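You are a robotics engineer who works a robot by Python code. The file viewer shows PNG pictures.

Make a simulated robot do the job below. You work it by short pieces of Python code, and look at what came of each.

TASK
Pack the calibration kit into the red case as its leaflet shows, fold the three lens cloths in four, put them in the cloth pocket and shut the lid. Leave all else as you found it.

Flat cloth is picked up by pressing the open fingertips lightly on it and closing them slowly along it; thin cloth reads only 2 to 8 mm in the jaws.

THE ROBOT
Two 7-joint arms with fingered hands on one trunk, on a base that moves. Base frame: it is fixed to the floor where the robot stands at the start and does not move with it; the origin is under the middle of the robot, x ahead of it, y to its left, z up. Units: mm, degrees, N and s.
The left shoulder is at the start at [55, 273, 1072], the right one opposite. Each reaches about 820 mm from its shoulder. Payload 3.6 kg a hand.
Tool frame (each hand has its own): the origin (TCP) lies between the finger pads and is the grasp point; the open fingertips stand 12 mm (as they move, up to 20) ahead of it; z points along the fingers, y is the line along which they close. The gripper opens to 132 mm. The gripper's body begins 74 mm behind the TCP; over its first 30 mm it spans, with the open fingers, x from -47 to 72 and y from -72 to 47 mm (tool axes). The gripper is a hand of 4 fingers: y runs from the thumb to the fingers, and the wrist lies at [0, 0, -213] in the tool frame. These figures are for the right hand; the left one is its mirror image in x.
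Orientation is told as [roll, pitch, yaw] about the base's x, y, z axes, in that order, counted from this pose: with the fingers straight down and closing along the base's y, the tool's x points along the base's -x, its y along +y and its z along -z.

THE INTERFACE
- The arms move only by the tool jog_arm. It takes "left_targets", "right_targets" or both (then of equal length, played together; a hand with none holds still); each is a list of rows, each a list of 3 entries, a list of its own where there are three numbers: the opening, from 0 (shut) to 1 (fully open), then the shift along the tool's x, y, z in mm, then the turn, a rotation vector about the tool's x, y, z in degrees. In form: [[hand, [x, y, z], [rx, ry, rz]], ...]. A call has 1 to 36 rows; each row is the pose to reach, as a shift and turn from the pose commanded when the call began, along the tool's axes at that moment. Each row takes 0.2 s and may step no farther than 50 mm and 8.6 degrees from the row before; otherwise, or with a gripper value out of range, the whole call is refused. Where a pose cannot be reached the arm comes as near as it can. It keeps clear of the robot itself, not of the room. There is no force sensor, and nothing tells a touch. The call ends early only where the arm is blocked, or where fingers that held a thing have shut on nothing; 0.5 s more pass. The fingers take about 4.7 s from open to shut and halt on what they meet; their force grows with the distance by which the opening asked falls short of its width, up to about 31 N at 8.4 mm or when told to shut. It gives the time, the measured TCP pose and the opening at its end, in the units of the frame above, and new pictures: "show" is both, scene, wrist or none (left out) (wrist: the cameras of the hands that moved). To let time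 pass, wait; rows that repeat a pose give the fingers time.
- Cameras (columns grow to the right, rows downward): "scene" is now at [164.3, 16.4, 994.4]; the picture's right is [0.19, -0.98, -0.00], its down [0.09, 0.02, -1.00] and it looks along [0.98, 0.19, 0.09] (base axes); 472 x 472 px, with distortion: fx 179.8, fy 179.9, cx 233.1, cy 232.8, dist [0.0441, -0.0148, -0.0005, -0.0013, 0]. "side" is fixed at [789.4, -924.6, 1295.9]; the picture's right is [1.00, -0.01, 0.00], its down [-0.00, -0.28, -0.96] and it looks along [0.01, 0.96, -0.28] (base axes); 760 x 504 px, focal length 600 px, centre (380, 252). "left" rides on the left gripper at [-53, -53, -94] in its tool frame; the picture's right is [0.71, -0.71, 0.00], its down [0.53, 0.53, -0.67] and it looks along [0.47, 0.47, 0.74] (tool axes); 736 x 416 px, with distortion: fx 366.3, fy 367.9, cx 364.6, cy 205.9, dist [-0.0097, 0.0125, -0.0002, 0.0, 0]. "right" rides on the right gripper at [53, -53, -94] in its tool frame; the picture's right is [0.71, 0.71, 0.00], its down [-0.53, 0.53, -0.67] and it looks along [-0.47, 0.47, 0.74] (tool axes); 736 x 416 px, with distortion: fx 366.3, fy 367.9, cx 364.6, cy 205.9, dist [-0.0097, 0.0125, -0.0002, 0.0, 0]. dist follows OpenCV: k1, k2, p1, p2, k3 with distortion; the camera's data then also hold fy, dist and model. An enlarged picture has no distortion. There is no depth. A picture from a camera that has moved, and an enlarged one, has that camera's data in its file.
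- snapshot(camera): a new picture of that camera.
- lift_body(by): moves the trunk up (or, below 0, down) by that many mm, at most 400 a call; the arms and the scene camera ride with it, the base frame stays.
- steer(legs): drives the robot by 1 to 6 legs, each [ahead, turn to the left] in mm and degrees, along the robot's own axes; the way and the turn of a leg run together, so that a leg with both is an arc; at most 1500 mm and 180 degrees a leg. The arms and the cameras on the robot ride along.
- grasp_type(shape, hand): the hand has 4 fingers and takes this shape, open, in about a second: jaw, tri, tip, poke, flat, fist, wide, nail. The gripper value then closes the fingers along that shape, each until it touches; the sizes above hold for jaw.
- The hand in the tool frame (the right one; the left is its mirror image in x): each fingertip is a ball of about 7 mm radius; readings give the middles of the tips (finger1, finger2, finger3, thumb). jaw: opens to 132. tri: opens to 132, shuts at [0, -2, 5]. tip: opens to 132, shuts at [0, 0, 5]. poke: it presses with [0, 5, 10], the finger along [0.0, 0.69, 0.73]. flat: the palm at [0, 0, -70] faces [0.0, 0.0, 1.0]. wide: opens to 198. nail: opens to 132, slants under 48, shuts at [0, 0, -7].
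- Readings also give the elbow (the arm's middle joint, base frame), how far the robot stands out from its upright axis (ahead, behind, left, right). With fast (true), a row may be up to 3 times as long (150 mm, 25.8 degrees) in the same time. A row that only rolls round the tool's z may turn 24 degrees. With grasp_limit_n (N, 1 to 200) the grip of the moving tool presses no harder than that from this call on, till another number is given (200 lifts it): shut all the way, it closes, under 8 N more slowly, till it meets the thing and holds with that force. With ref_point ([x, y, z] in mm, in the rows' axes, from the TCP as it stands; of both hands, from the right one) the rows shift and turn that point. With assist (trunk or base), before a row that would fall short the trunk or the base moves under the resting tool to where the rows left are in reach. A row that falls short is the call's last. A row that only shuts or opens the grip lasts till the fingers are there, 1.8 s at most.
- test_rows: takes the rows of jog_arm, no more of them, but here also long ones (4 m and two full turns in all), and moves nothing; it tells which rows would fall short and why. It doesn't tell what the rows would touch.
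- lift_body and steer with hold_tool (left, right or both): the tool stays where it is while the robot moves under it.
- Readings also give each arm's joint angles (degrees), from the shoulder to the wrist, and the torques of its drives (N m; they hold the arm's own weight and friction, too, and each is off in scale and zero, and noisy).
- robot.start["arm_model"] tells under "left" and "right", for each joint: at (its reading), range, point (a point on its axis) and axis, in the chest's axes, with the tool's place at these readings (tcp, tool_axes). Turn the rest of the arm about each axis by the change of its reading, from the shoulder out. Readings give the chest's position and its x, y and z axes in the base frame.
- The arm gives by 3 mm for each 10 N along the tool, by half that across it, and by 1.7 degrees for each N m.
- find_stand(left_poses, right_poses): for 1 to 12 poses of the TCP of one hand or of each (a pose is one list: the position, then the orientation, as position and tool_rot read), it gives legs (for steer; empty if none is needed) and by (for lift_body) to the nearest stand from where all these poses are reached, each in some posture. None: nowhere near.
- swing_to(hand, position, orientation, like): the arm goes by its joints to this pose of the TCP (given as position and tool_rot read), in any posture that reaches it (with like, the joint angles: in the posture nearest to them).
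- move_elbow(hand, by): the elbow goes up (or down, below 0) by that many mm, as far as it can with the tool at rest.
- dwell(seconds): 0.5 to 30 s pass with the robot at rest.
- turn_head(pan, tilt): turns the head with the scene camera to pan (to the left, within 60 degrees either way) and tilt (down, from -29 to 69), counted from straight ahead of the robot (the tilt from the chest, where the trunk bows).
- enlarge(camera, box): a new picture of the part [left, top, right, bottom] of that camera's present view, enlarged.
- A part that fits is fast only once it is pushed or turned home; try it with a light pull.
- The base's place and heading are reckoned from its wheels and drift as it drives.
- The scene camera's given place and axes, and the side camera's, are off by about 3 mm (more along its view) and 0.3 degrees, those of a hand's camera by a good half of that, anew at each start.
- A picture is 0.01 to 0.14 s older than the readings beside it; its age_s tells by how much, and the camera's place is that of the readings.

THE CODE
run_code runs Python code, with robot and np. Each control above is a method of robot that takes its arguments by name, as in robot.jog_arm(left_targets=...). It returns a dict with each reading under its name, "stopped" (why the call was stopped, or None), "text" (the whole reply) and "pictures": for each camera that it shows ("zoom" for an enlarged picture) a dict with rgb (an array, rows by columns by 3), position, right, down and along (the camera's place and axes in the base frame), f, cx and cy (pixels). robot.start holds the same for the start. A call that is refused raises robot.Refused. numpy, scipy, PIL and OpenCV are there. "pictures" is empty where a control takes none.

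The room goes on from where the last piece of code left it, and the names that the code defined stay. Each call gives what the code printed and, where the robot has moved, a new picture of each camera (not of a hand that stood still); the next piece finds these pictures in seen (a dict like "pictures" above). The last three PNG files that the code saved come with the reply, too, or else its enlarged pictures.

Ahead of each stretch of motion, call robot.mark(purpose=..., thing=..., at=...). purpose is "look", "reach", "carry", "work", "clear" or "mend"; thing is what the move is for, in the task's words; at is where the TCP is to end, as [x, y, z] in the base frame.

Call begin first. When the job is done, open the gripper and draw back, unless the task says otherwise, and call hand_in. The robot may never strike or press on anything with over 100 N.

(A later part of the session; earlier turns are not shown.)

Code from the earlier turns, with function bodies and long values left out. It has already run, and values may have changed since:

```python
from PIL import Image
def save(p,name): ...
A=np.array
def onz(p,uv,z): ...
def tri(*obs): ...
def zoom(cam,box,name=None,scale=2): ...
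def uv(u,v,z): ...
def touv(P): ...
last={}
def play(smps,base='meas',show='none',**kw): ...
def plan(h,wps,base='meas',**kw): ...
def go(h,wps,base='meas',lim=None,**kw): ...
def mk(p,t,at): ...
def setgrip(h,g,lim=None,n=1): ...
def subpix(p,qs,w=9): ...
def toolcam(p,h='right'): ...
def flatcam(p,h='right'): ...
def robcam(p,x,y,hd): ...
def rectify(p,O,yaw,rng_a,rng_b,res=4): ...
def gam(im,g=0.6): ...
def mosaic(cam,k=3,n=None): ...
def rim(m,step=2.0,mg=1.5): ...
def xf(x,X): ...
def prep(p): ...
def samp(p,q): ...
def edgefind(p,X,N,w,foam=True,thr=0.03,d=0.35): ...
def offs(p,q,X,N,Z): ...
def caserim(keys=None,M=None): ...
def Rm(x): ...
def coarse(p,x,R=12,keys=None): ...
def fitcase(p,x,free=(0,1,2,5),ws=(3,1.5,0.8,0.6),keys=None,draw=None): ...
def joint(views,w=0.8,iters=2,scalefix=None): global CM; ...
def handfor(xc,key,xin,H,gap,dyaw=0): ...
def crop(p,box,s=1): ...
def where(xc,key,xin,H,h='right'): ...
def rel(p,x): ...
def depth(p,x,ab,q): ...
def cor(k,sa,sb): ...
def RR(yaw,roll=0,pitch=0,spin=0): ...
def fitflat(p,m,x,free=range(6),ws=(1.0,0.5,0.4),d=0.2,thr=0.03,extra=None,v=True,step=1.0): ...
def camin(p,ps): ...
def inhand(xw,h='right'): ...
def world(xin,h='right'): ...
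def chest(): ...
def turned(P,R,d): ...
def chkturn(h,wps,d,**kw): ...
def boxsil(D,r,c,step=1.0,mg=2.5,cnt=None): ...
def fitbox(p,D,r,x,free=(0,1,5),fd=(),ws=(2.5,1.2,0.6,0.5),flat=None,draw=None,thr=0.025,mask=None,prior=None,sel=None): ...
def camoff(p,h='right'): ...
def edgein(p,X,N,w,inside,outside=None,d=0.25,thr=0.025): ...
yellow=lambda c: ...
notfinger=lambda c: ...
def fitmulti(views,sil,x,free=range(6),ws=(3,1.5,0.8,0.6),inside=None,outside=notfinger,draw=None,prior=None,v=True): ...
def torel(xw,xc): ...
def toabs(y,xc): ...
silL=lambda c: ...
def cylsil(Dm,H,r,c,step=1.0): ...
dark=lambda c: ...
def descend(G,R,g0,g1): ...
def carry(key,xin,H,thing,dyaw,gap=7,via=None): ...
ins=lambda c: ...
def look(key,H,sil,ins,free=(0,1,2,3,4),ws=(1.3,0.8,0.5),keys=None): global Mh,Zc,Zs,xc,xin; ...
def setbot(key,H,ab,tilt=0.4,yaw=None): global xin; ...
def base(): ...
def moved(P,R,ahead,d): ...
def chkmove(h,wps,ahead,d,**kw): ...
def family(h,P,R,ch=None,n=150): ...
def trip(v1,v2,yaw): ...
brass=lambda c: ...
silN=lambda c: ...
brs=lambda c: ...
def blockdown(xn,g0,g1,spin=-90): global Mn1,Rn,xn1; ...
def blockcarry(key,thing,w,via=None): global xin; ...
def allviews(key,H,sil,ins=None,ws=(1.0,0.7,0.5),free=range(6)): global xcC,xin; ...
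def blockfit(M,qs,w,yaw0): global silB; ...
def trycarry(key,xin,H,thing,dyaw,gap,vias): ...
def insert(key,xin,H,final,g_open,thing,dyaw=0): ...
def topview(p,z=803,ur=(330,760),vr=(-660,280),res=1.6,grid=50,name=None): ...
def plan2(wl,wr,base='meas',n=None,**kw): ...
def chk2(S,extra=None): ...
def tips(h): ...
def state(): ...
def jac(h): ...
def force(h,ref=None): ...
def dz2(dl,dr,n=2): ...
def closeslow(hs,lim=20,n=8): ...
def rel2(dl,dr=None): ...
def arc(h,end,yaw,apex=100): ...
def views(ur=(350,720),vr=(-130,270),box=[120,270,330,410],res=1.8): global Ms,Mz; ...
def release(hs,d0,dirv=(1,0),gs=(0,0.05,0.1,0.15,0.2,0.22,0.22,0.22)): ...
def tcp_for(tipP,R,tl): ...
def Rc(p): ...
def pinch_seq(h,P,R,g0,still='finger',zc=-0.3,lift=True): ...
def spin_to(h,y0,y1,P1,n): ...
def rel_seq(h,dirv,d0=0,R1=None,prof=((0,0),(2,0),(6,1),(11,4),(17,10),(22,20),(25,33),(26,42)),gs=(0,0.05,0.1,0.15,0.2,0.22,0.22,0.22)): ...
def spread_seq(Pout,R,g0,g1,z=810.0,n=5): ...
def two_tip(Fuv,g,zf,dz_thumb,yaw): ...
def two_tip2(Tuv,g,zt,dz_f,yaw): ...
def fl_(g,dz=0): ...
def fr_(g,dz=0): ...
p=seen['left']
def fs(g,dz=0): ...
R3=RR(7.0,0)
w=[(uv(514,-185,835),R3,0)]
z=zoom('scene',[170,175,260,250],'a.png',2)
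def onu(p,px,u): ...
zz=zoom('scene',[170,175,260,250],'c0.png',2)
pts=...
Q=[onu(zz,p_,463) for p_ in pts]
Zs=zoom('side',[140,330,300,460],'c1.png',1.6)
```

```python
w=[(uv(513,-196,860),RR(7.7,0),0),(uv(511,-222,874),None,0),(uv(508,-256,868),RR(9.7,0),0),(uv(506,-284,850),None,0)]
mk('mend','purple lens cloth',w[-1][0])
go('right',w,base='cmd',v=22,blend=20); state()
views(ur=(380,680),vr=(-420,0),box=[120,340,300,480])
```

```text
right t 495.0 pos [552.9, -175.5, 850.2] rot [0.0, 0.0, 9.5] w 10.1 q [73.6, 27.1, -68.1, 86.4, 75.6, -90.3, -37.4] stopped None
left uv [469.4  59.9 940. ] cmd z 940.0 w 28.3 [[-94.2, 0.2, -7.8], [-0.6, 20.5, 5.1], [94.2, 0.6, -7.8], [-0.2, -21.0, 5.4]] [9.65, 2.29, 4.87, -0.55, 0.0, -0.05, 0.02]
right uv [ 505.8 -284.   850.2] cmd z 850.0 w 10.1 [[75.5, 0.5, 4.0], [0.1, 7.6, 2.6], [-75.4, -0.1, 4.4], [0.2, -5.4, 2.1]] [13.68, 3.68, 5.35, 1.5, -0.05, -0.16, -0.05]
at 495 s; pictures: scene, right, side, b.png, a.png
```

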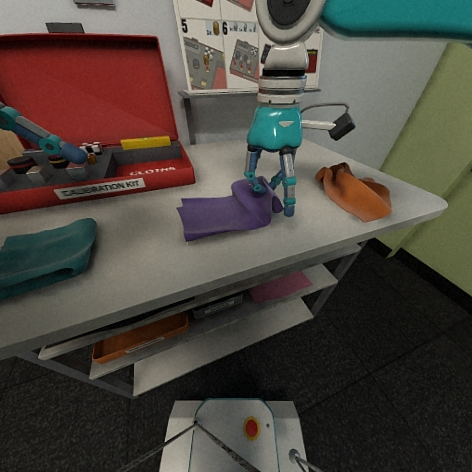

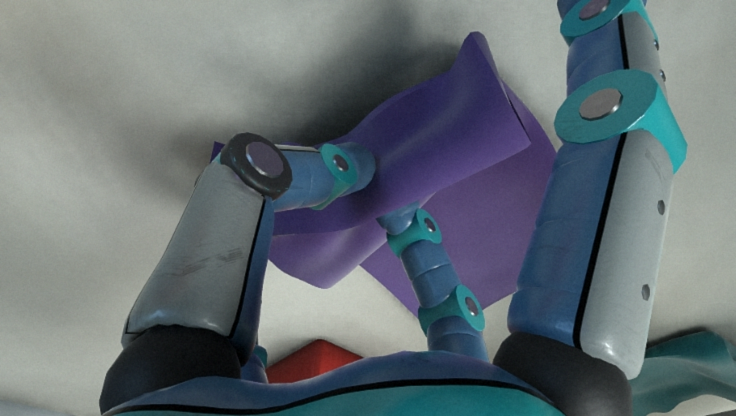

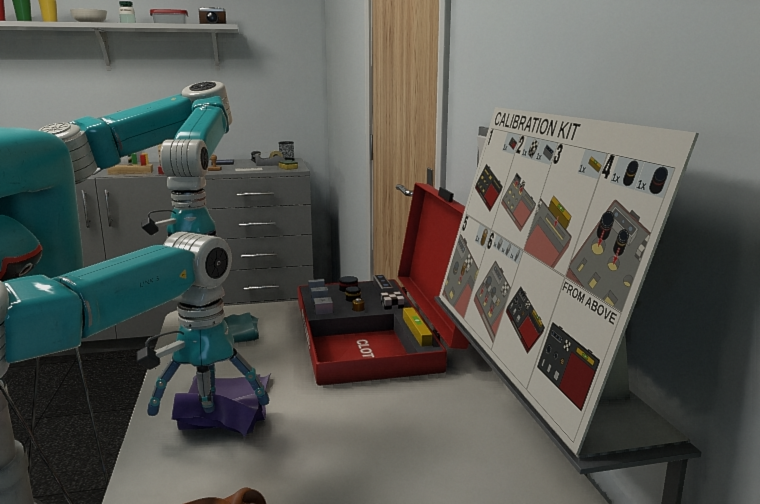

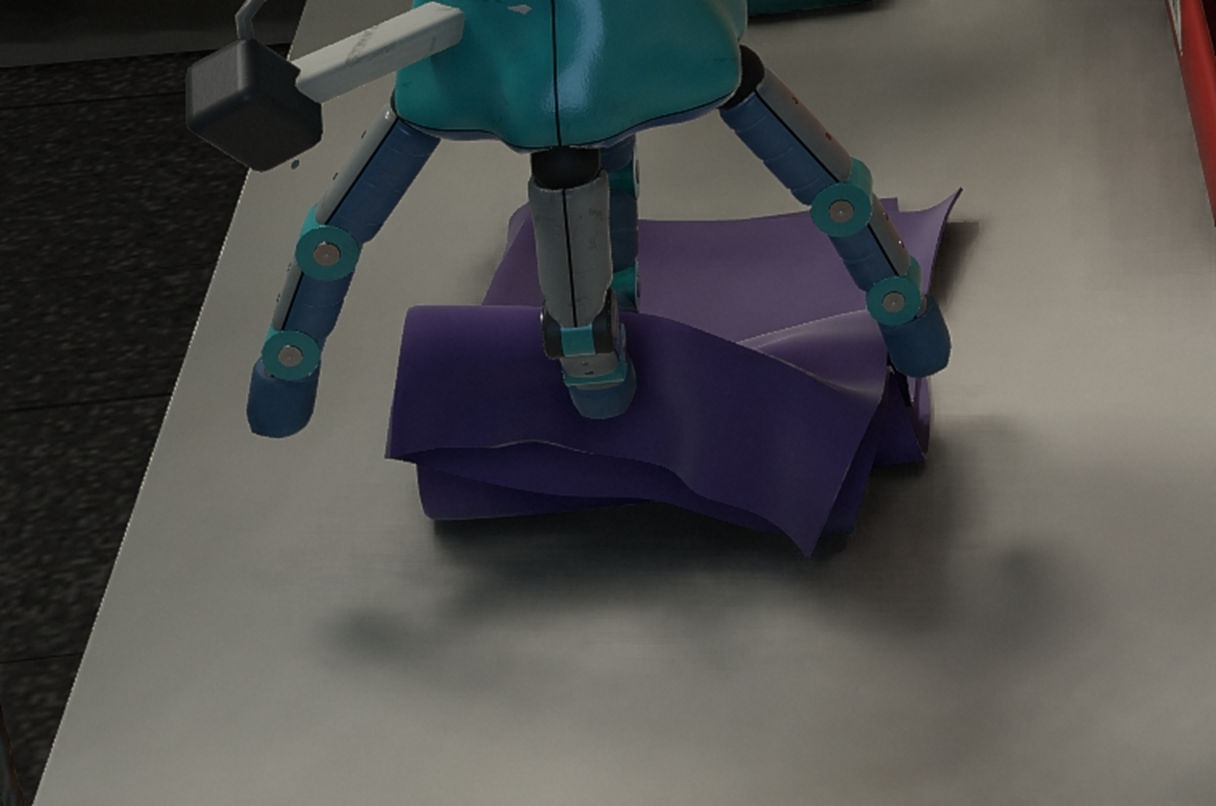

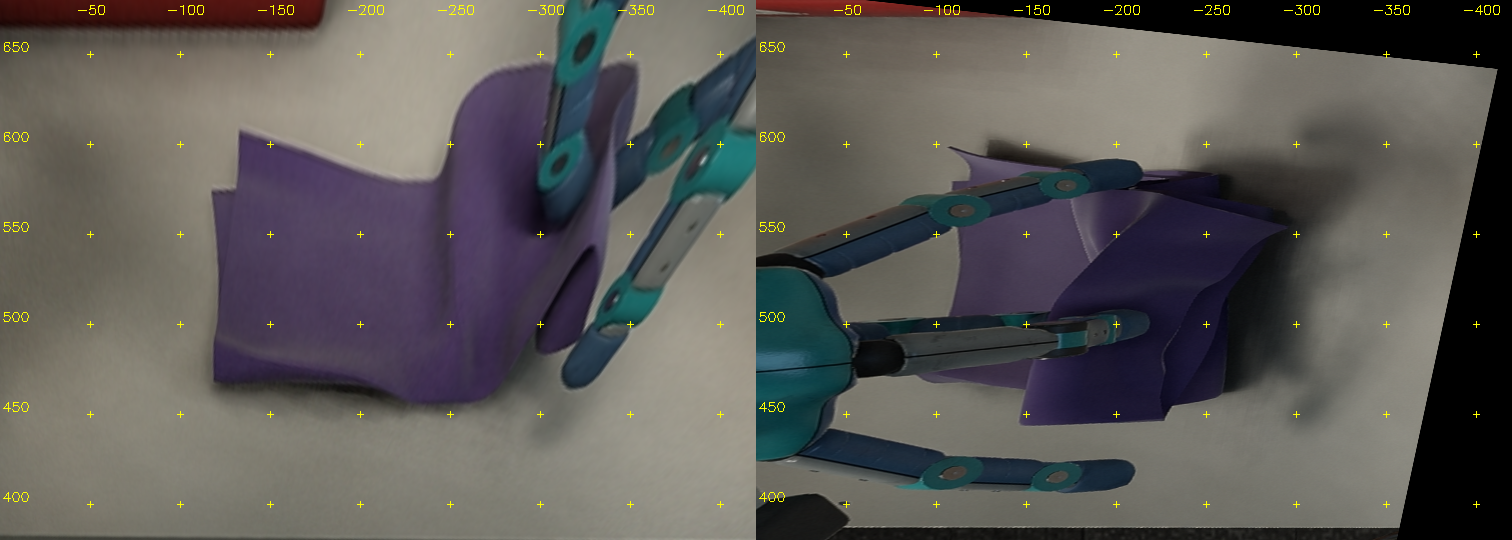

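```python
R3=RR(14.0,0)
w=[(uv(507,-266,860),RR(11,0),0),(uv(509,-240,865),RR(13,0),0),(uv(511,-214,859),R3,0),(uv(513,-196,849),R3,0),(uv(513.5,-187,841),R3,0)]
mk('work','purple lens cloth',w[-1][0])
go('right',w,base='cmd',v=18,blend=16); state()
views(ur=(380,680),vr=(-420,0),box=[140,330,300,460]); zz=zoom('scene',[170,175,260,250],'c0.png',2)
```

```text
right t 497.1 pos [540.2, -78.6, 841.3] rot [-0.1, 0.1, 13.9] w 10.1 q [77.7, 12.5, -71.1, 77.0, 74.8, -89.0, -35.5] stopped None
left uv [469.4  59.9 940.1] cmd z 940.0 w 28.3 [[-94.2, 0.2, -7.8], [-0.6, 20.5, 5.1], [94.2, 0.6, -7.8], [-0.2, -21.0, 5.4]] [9.22, 2.31, 4.66, -1.04, 0.02, -0.03, 0.01]
right uv [ 513.  -186.5  841.3] cmd z 841.0 w 10.1 [[75.5, 0.5, 4.0], [0.1, 7.6, 2.6], [-75.4, -0.1, 4.4], [0.2, -5.4, 2.1]] [12.92, 3.76, 5.5, 1.87, -0.16, -0.16, 0.01]
at 497 s; pictures: scene, right, side, b.png, a.png, c0.png
```

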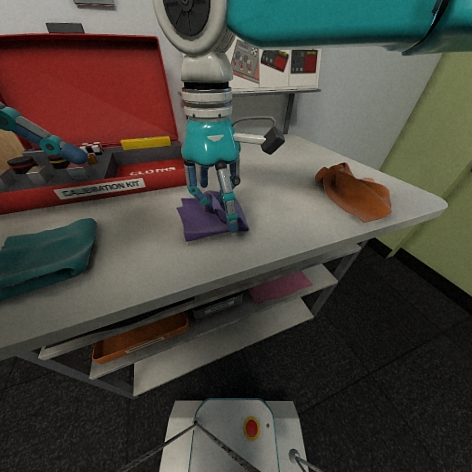

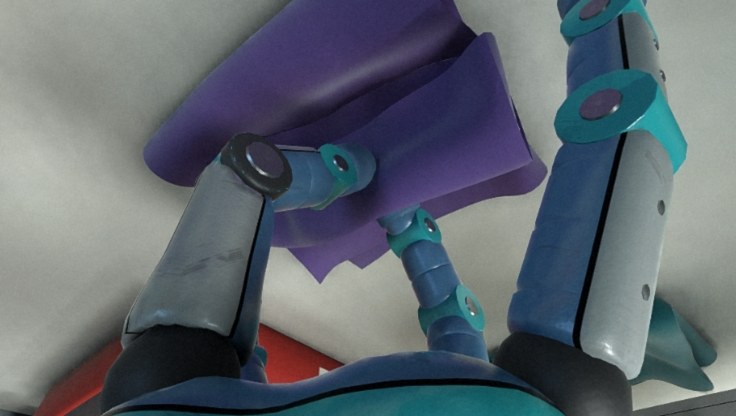

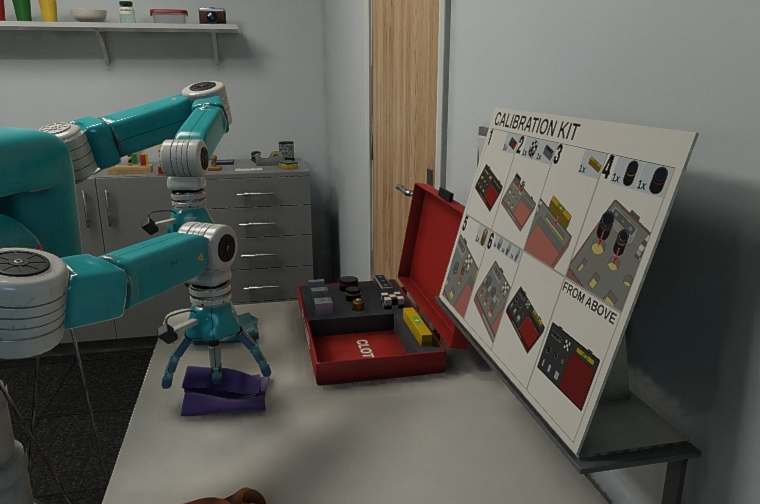

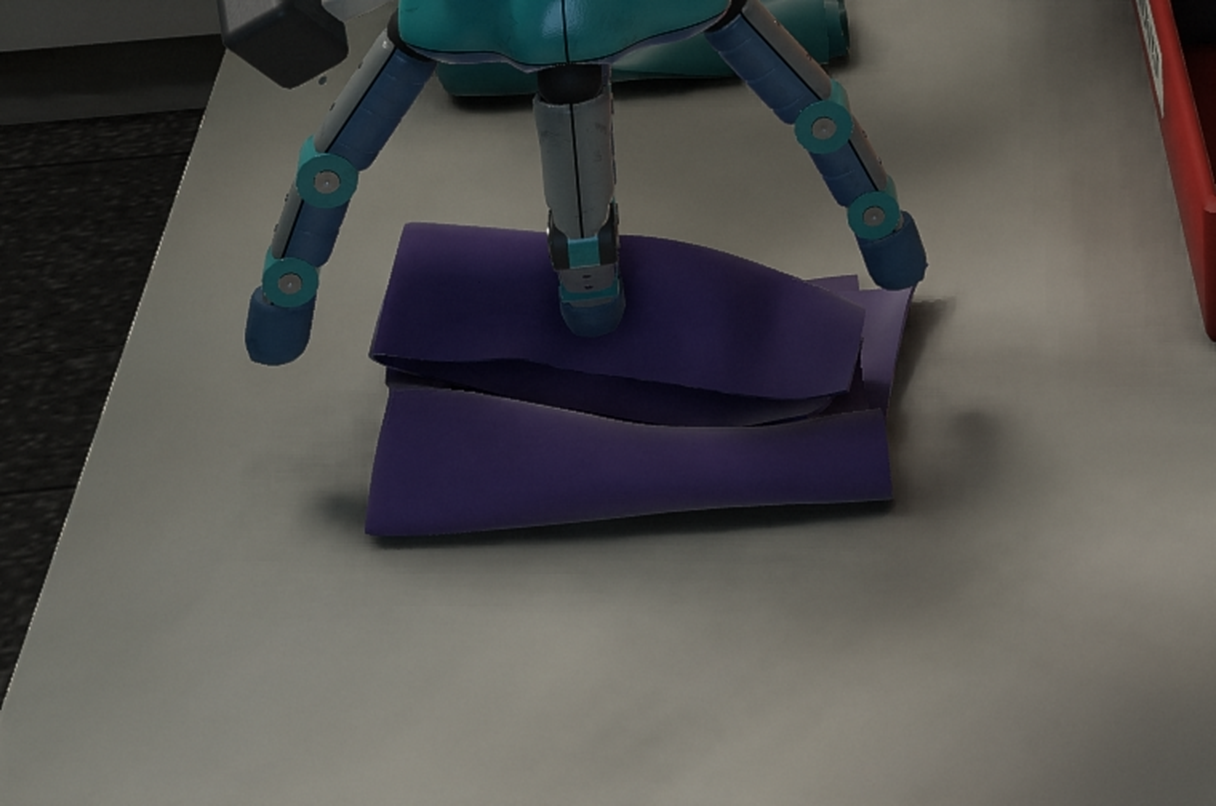

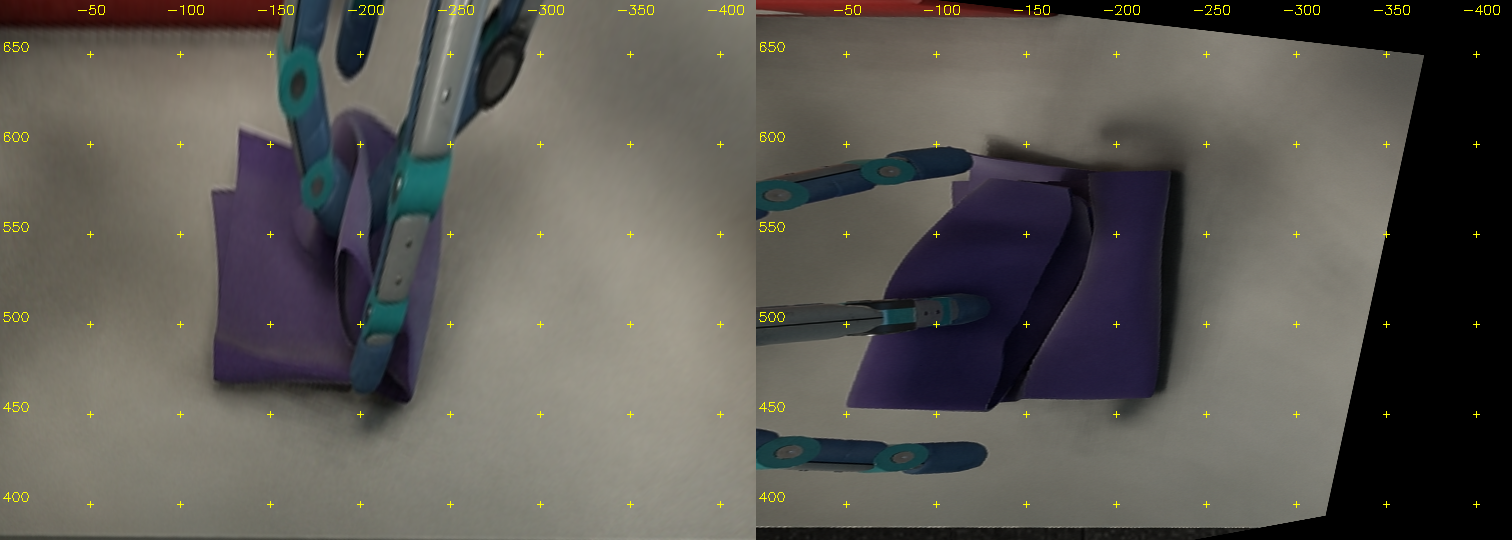

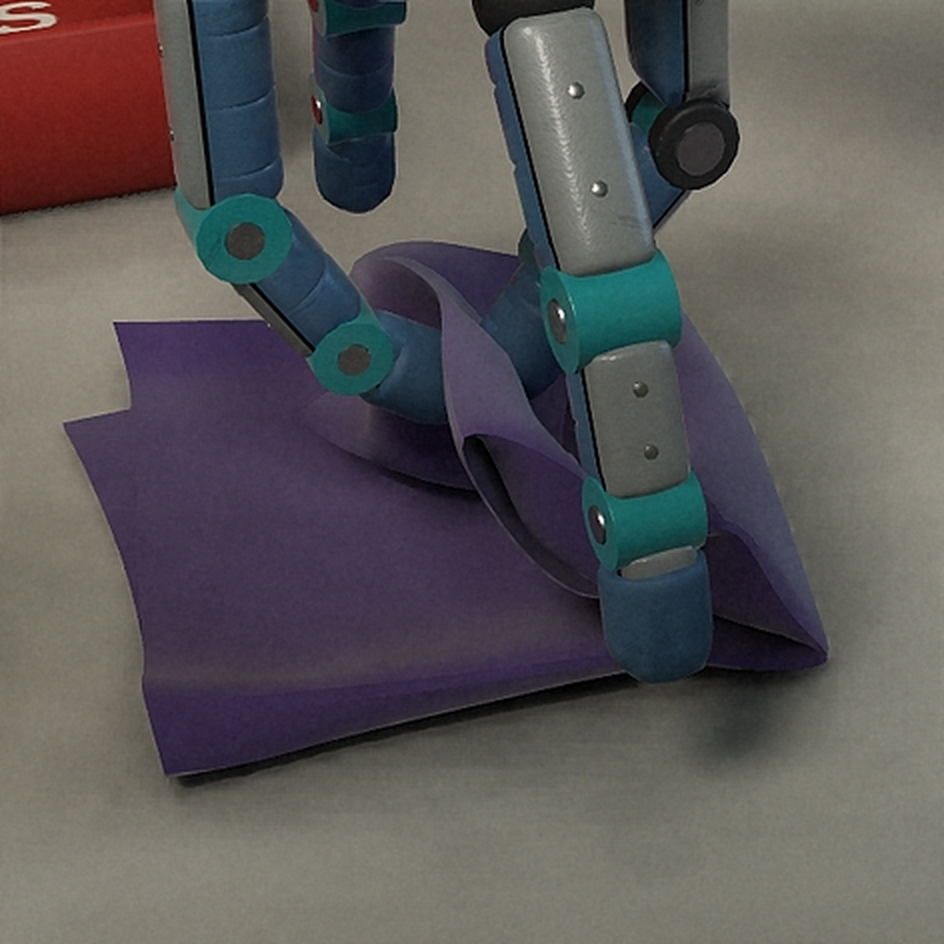

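```python
S=rel_seq('right',(0,1),0,None,prof=((3,0),(7,0),(12,0),(18,1),(25,4),(31,12),(35,25),(36,36)),gs=(0,0.05,0.1,0.15,0.2,0.24,0.26,0.26))
mk('clear','purple lens cloth',S[-1][0])
play({'right':S},'cmd'); state()
views(ur=(380,680),vr=(-420,0),box=[140,330,300,460]); zz=zoom('scene',[170,175,260,250],'c0.png',2)
```

```text
right t 499.3 pos [532.9, -43.4, 877.0] rot [0.0, 0.1, 13.9] w 35.3 q [81.9, 8.2, -68.4, 75.0, 76.7, -92.4, -32.8] stopped None
left uv [469.4  59.9 940. ] cmd z 940.0 w 28.3 [[-94.2, 0.2, -7.8], [-0.6, 20.5, 5.1], [94.2, 0.6, -7.8], [-0.2, -21.0, 5.4]] [9.44, 2.84, 4.65, -0.71, 0.04, -0.01, 0.02]
right uv [ 513.  -150.6  877. ] cmd z 877.0 w 35.3 [[96.2, 0.8, -10.3], [0.1, 24.3, 5.3], [-95.5, 0.0, -9.3], [0.0, -24.5, 5.3]] [13.93, 3.85, 5.58, 1.83, -0.05, -0.2, -0.05]
at 499 s; pictures: scene, right, side, b.png, a.png, c0.png
```

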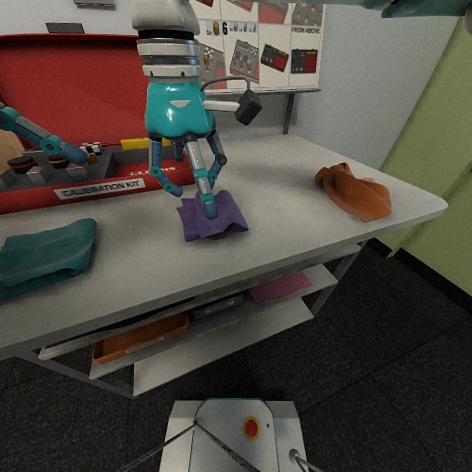

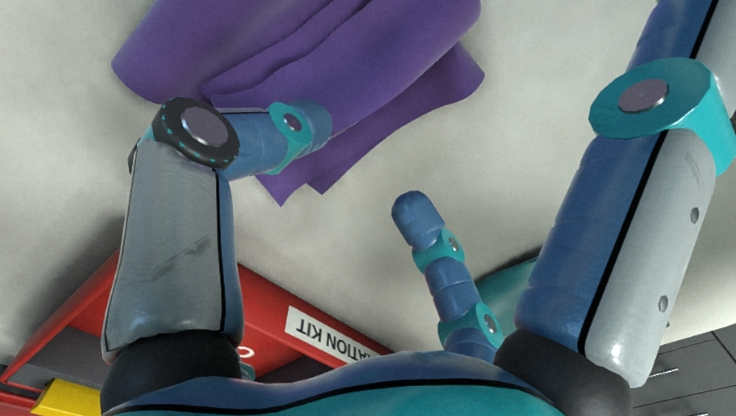

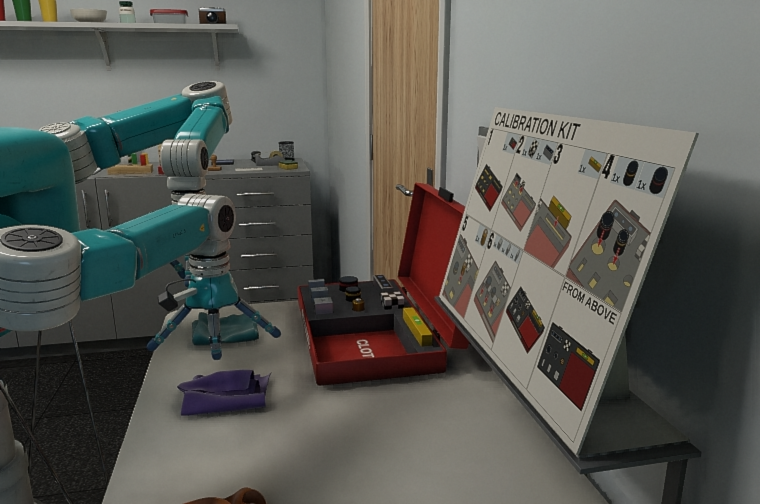

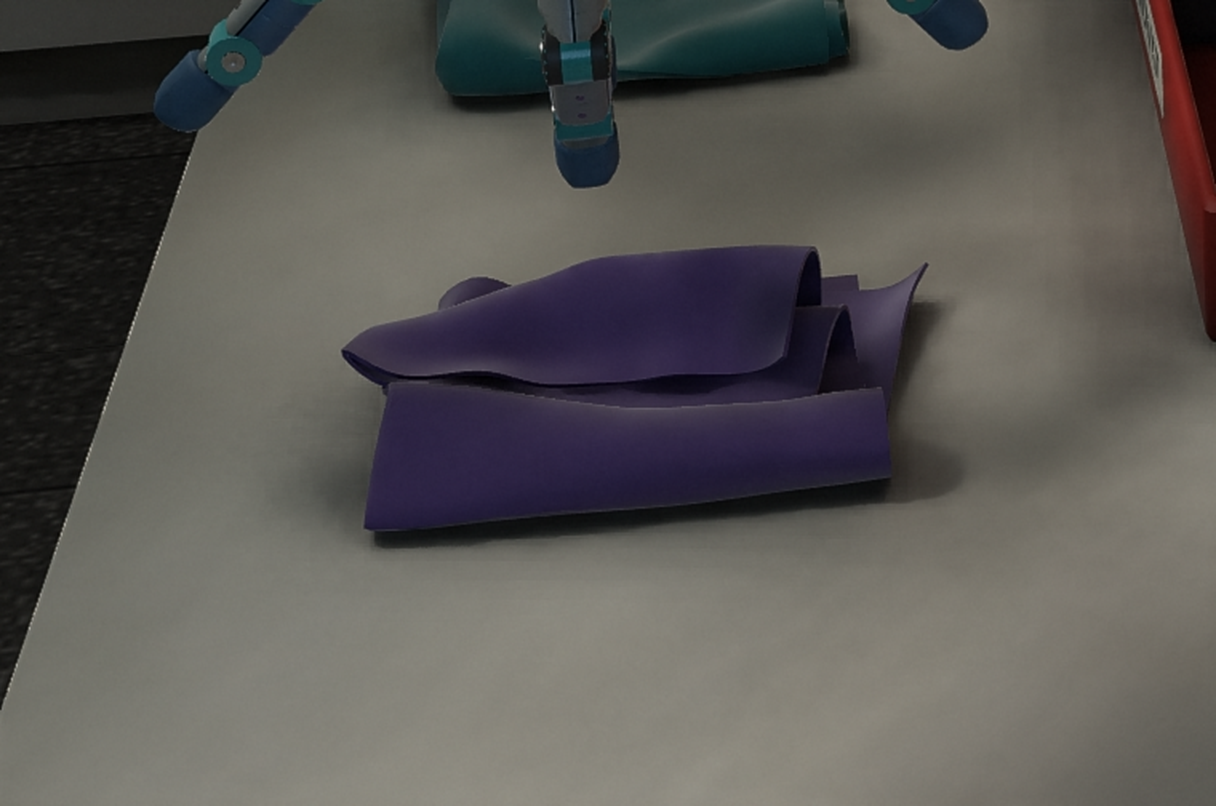

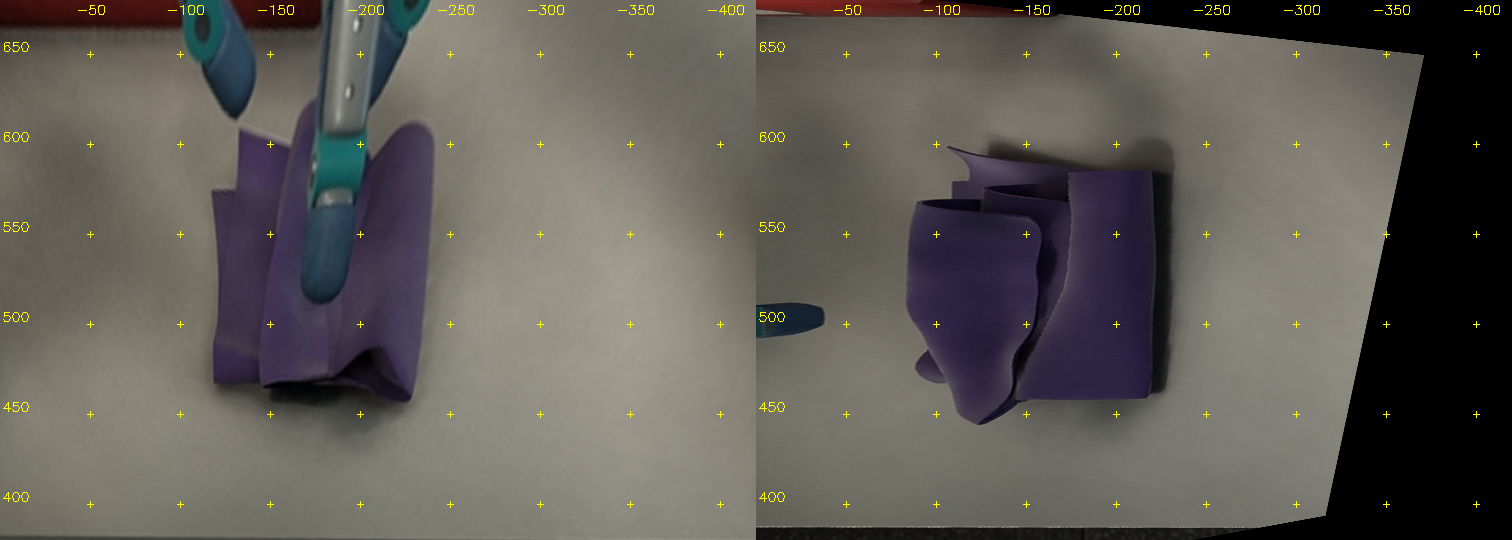

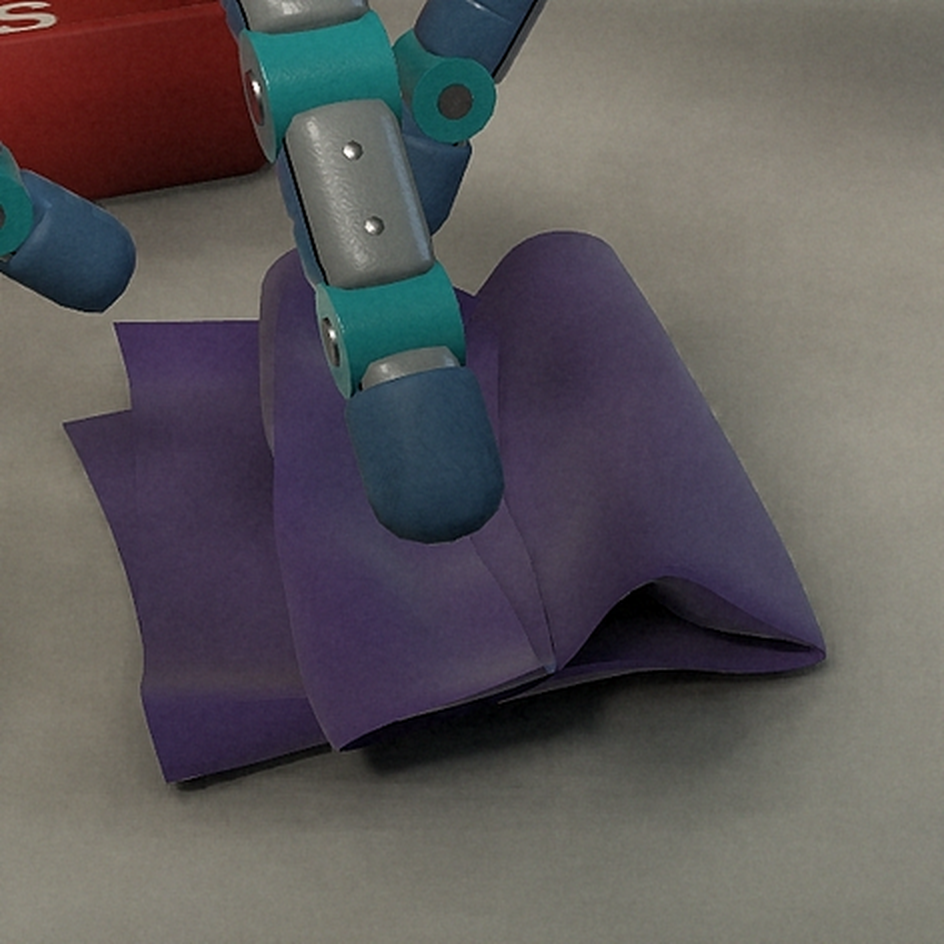

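```python
y3=10.0
def fw(g,dz=0): return two_tip2((516,-225),g,807+dz,2.5,y3)
g0=0.115
S=plan('right',[fw(0.1,50),fw(0.1,36)],'cmd',n=7,blend=16)+[fw(g0,24),fw(g0,13),fw(g0,5),fw(g0,1),fw(g0)]+[fw(g) for g in np.linspace(g0,0.8,18)[1:]]+[fw(0.8),fw(0.8,6),fw(0.8,20),fw(0.8,38),fw(0.8,50)]
print(len(S))
mk('work','purple lens cloth',S[-1][0])
play({'right':S},'cmd'); state()
views(ur=(380,680),vr=(-420,0),box=[140,330,300,460]); zz=zoom('scene',[165,175,265,255],'c0.png',2)
```

```text
34
right t 506.5 pos [540.2, -57.0, 863.3] rot [1.2, 0.1, 10.2] w 105.3 q [79.8, 10.1, -68.4, 75.3, 75.9, -90.7, -31.3] stopped None
left uv [469.4  59.8 940.1] cmd z 940.0 w 28.3 [[-94.2, 0.2, -7.8], [-0.6, 20.5, 5.1], [94.2, 0.6, -7.8], [-0.2, -21.0, 5.4]] [9.15, 2.45, 4.7, -0.88, 0.02, 0.0, 0.02]
right uv [ 517.4 -165.4  863.3] cmd z 863.2 w 105.3 [[92.2, 0.2, -6.3], [0.5, 59.2, 5.5], [-95.5, 0.0, -9.3], [0.2, -59.0, 4.6]] [13.63, 2.8, 5.6, 1.73, -0.09, -0.18, -0.18]
at 506 s; pictures: scene, right, side, b.png, a.png, c0.png
```

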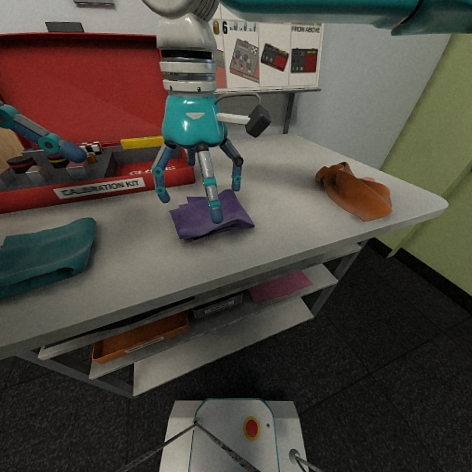

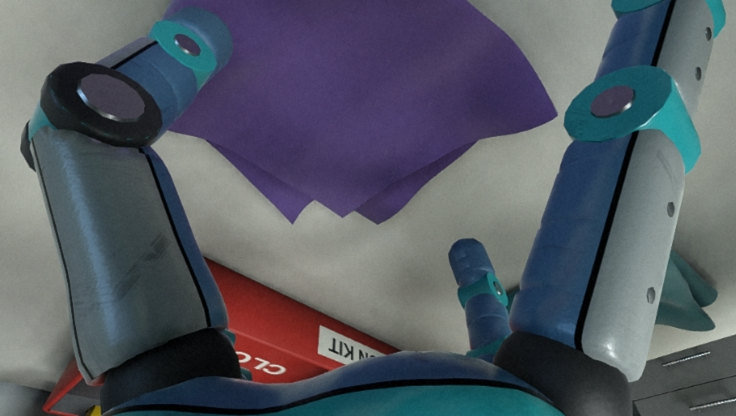

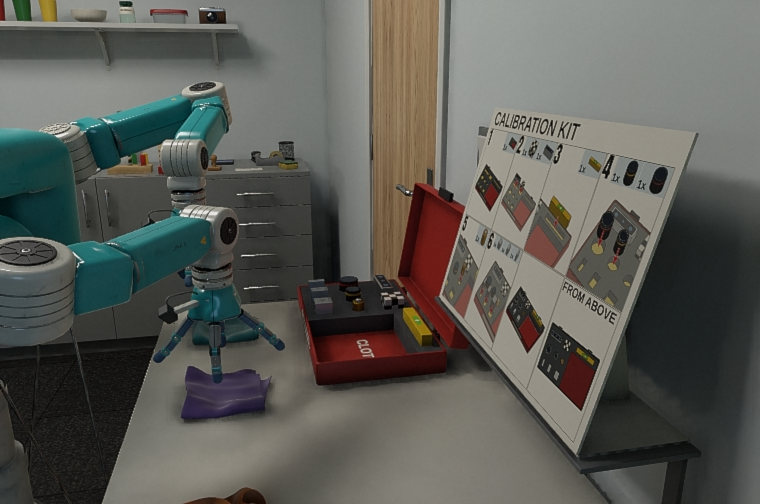

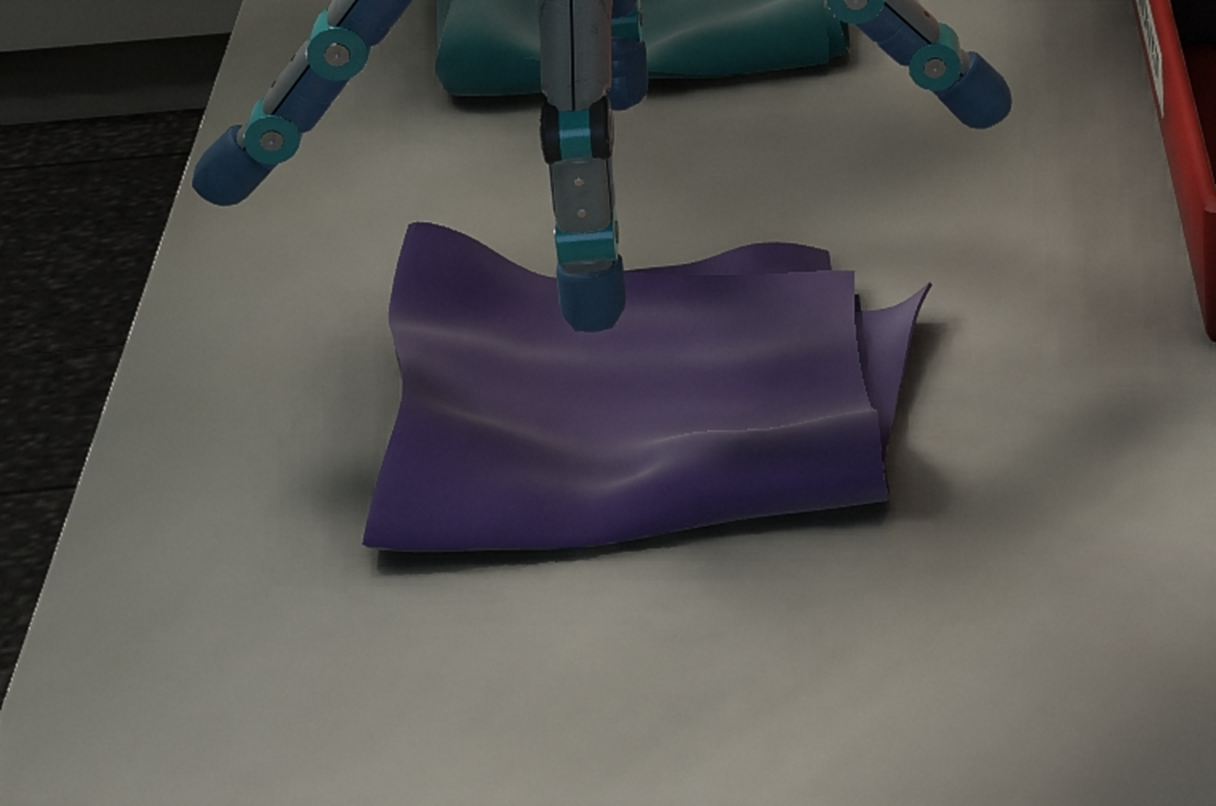

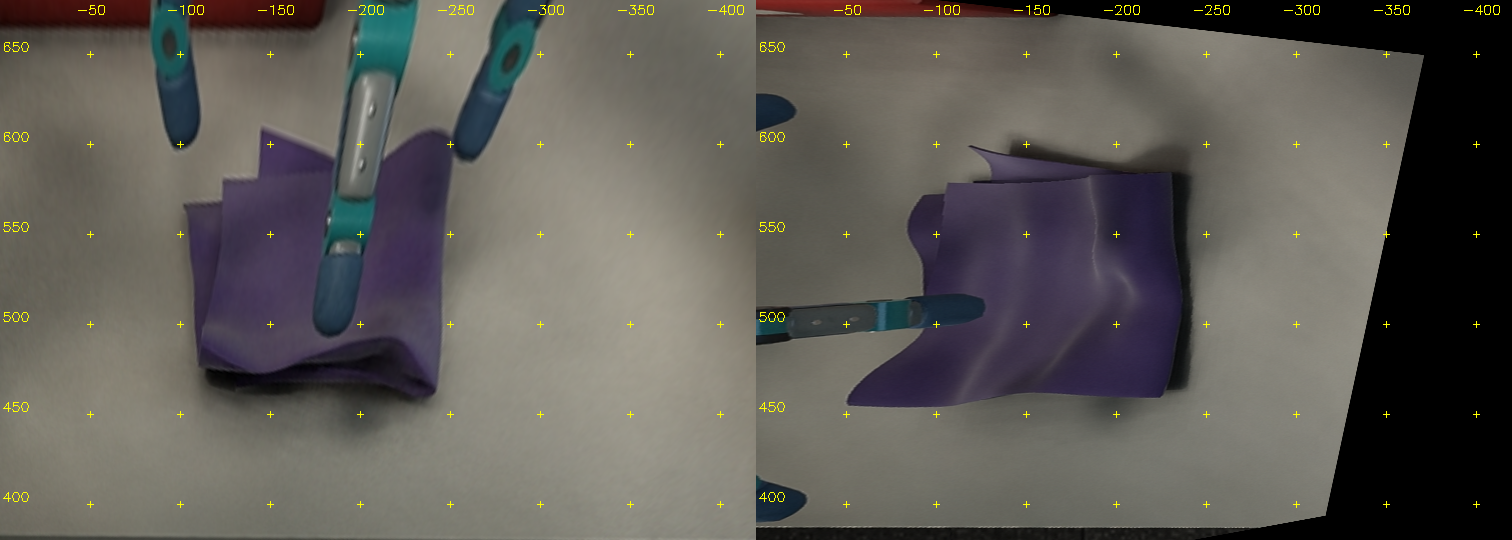

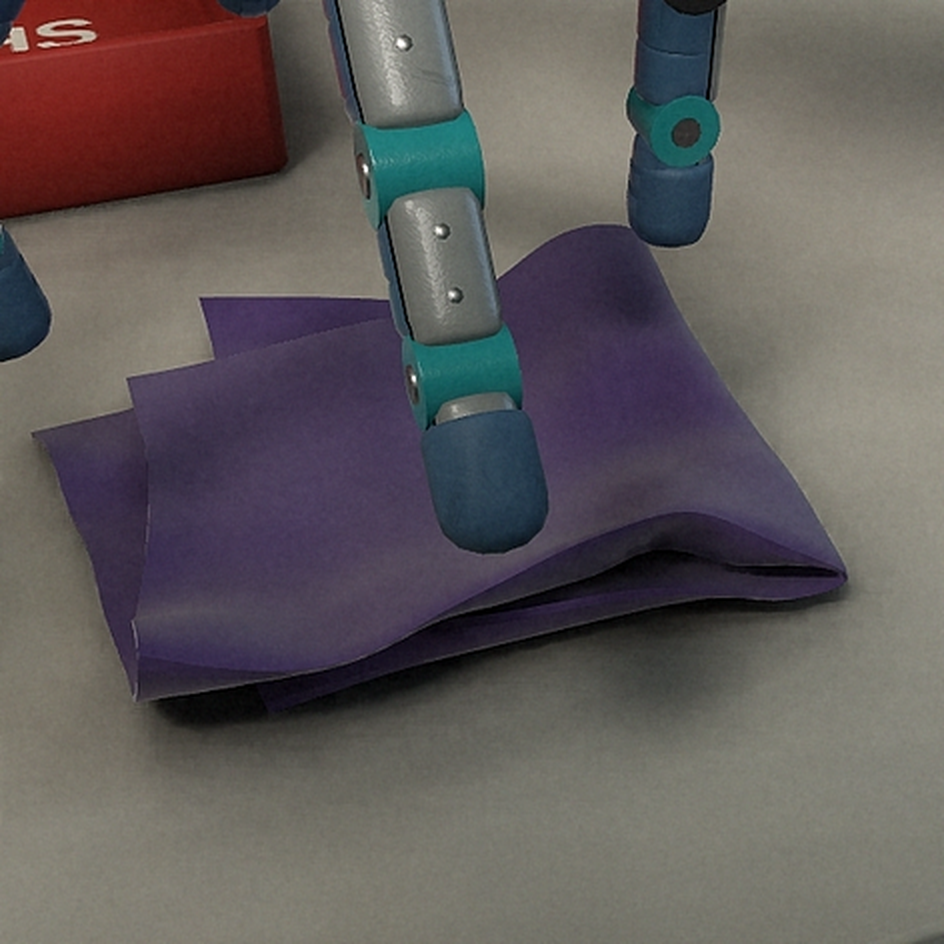

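```python
zo=zoom('scene',[305,150,405,230],'a.png',2.4); zs=zoom('side',[170,464,290,504],'b.png',1.5)
Image.fromarray(topview(zo,ur=(370,640),vr=(-680,-390),res=3,grid=25)).save('c0.png')
```

```text
at 506 s; pictures: a.png, b.png, c0.png
```

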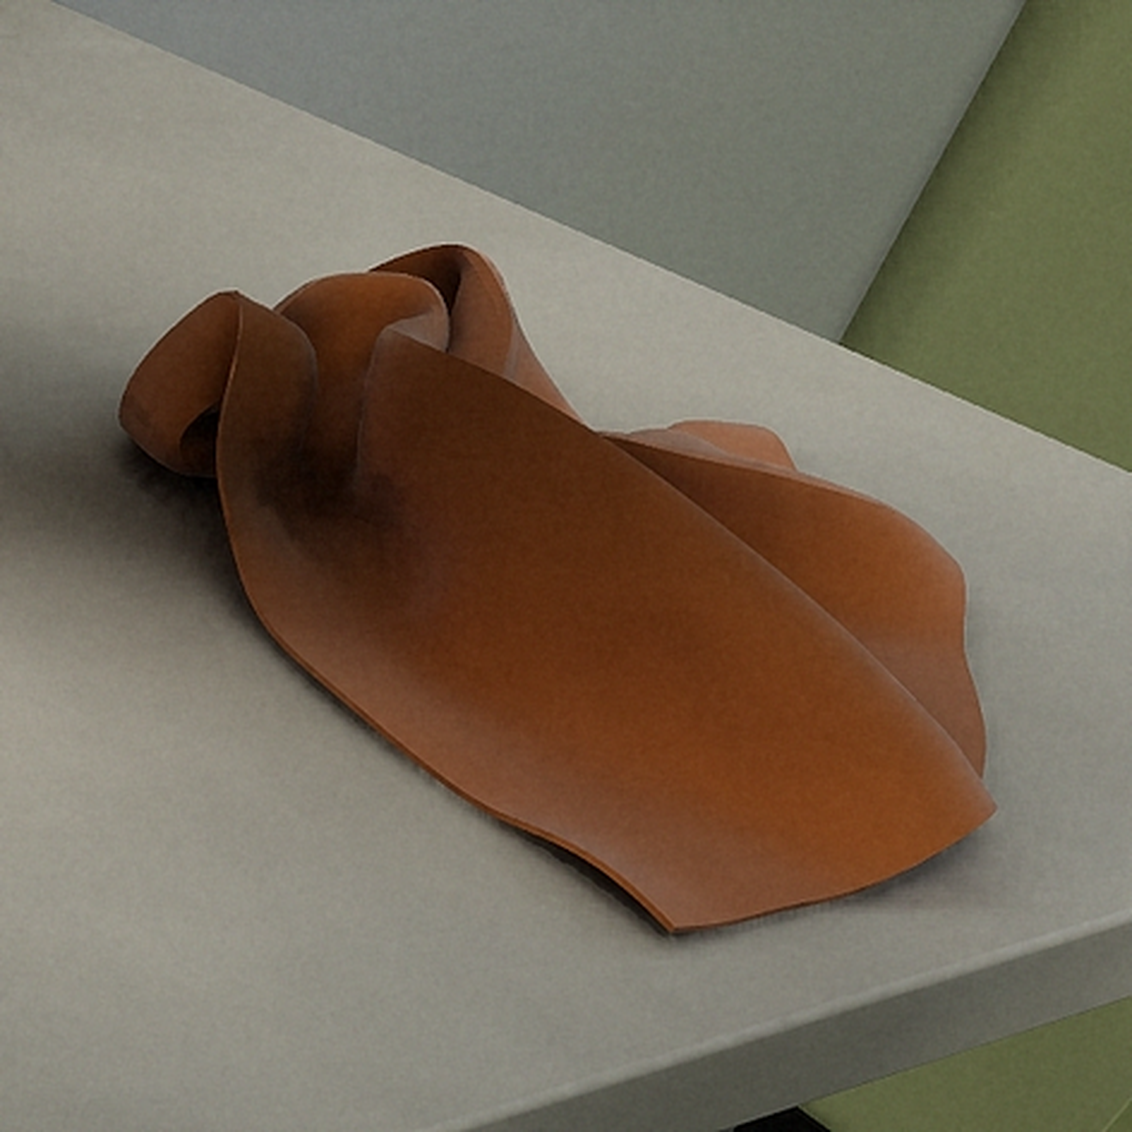

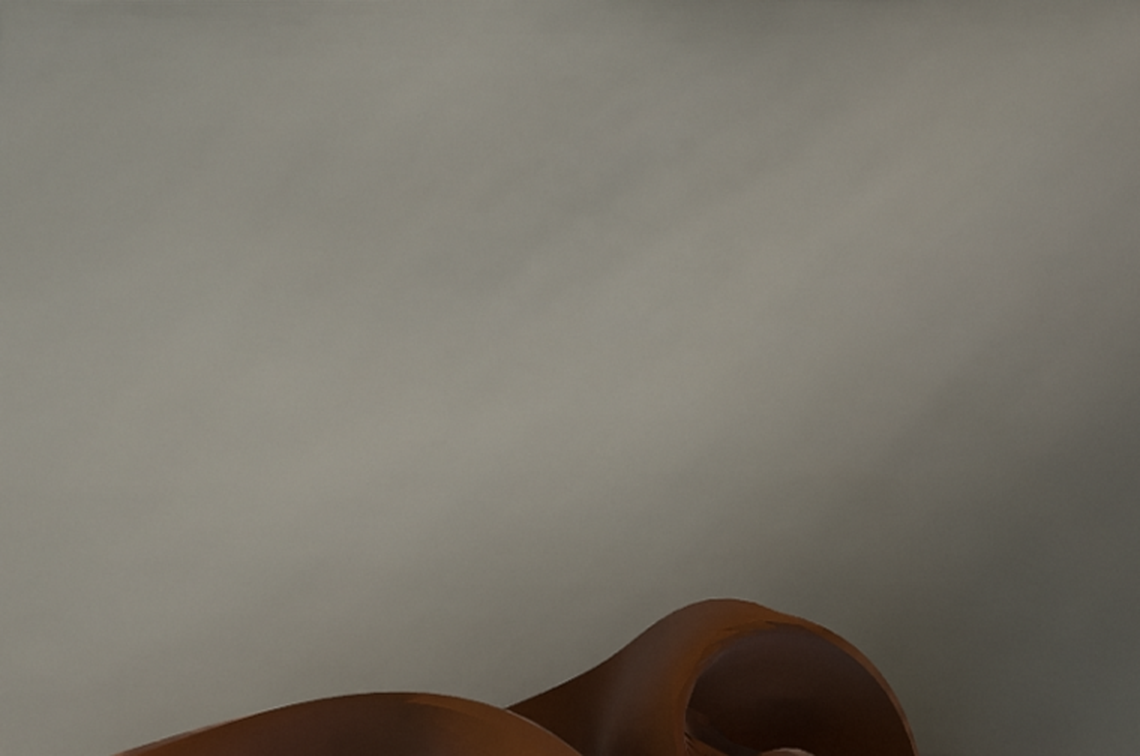

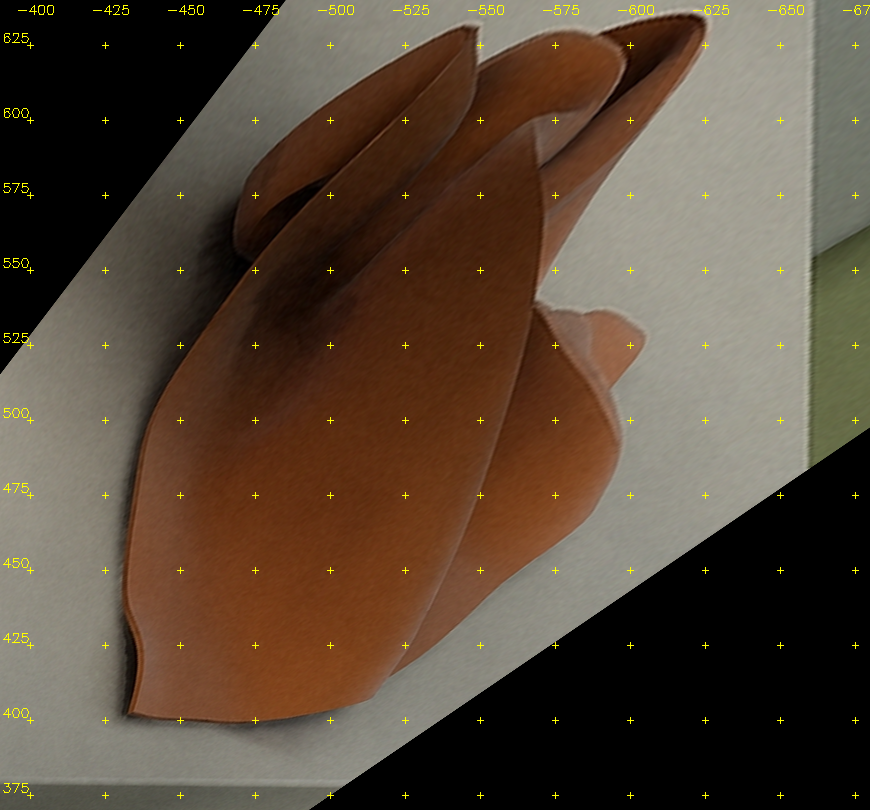

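```python
print(last['text'])
p=robot.snapshot(camera='scene')['pictures']['scene']
for z in (150,250): print([touv(onz(p,px,z)).round(0) for px in ((175,401),(295,401),(160,470),(305,470))])
print([touv(onz(p,px,zz_)).round(0) for px,zz_ in (((135,396),0),((312,316),0),((135,396),150),((312,316),150))])
print(robot.find_stand(left_poses=[list(uv(424,-444,812))+[0,0,-78.3],list(uv(535,-335,822))+[0,0,-78.3]],right_poses=[list(uv(500,-585,812))+[0,0,60],list(uv(535,-555,822))+[0,0,101]])['text'])
```

```text
Traceback (most recent call last):
  File "code182", line 1, in <module>
    print(last['text'])
          ~~~~^^^^^^^^
KeyError: 'text'
at 506 s; pictures: none, as the robot has not moved
```

```python
print({k:v for k,v in last.items() if k not in('pictures',)})
p=robot.snapshot(camera='scene')['pictures']['scene']
for z in (150,250): print([touv(onz(p,px,z)).round(0) for px in ((175,401),(295,401),(160,470),(305,470))])
print([touv(onz(p,px,zz_)).round(0) for px,zz_ in (((135,396),0),((312,316),0),((135,396),150),((312,316),150))])
print(robot.find_stand(left_poses=[[list(uv(424,-444,812)),[0,0,-78.3]],[list(uv(535,-335,822)),[0,0,-78.3]]] if False else [[*map(float,uv(424,-444,812)),0,0,-78.3],[*map(float,uv(535,-335,822)),0,0,-78.3]],right_poses=[[*map(float,uv(500,-585,812)),0,0,60],[*map(float,uv(535,-555,822)),0,0,101]])['text'])
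save(p,'a.png')
```

```text
{'stopped': None, 'time': 506.5, 'left_position': [447.5, 153.7, 940.1], 'left_tool_rot': [0.0, 0.1, -80.6], 'left_grip_width': 28.3, 'left_shape': 'tip', 'left_fingertips': [[-94.2, 0.2, -7.8], [-0.6, 20.5, 5.1], [94.2, 0.6, -7.8], [-0.2, -21.0, 5.4]], 'left_joint angles': [93.3, 76.3, -88.7, 140.0, -85.1, 74.1, -80.1], 'left_joint torques': [9.15, 2.45, 4.7, -0.88, 0.02, 0.0, 0.02], 'left_elbow': [419.9, 432.3, 1232.0], 'right_position': [540.2, -57.0, 863.3], 'right_tool_rot': [1.2, 0.1, 10.2], 'right_grip_width': 105.3, 'right_shape': 'tip', 'right_fingertips': [[92.2, 0.2, -6.3], [0.5, 59.2, 5.5], [-95.5, 0.0, -9.3], [0.2, -59.0, 4.6]], 'right_joint angles': [79.8, 10.1, -68.4, 75.3, 75.9, -90.7, -31.3], 'right_joint torques': [13.63, 2.8, 5.6, 1.73, -0.09, -0.18, -0.18], 'right_elbow': [410.0, -320.1, 1075.9], 'trunk travel left (down, up)': [-410.0, 266.0], 'robot x, y, heading': [102.6, -38.3, -9.4], 'stands out': [530.0, 260.0, 580.0, 350.0], 'chest position': [111.6, -38.9, 1132.2], 'chest axes': [[0.9859, -0.1633, -0.0352], [0.1634, 0.9866, 0.0], [0.0347, -0.0058, 0.9994]], 'head pan, tilt': [0.1, 42.1], "right joints allow a turn about the tool's z of": [220.0, -140.0], 'stopped in leg 1': "the robot was blocked (the scanner: something stands in the base's way); the commanded pose is now the measured one", "left joints allow a turn about the tool's z of": [90.0, -250.0]}
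[array([394.,  42., 150.]), array([ 244., -347.,  150.]), array([261., 102., 150.]), array([ 110., -287.,  150.])]
[array([377.,  24., 250.]), array([ 244., -320.,  250.]), array([259.,  77., 250.]), array([ 126., -267.,  250.])]
[array([496., 220.,   0.]), array([ 495., -678.,    0.]), array([459., 171., 150.]), array([ 458., -595.,  150.])]
legs: [[0.0, -63.4], [167.7, 0.0], [0.0, 63.4]]
by: -300.0
at 506 s; pictures: scene, side, a.png
```

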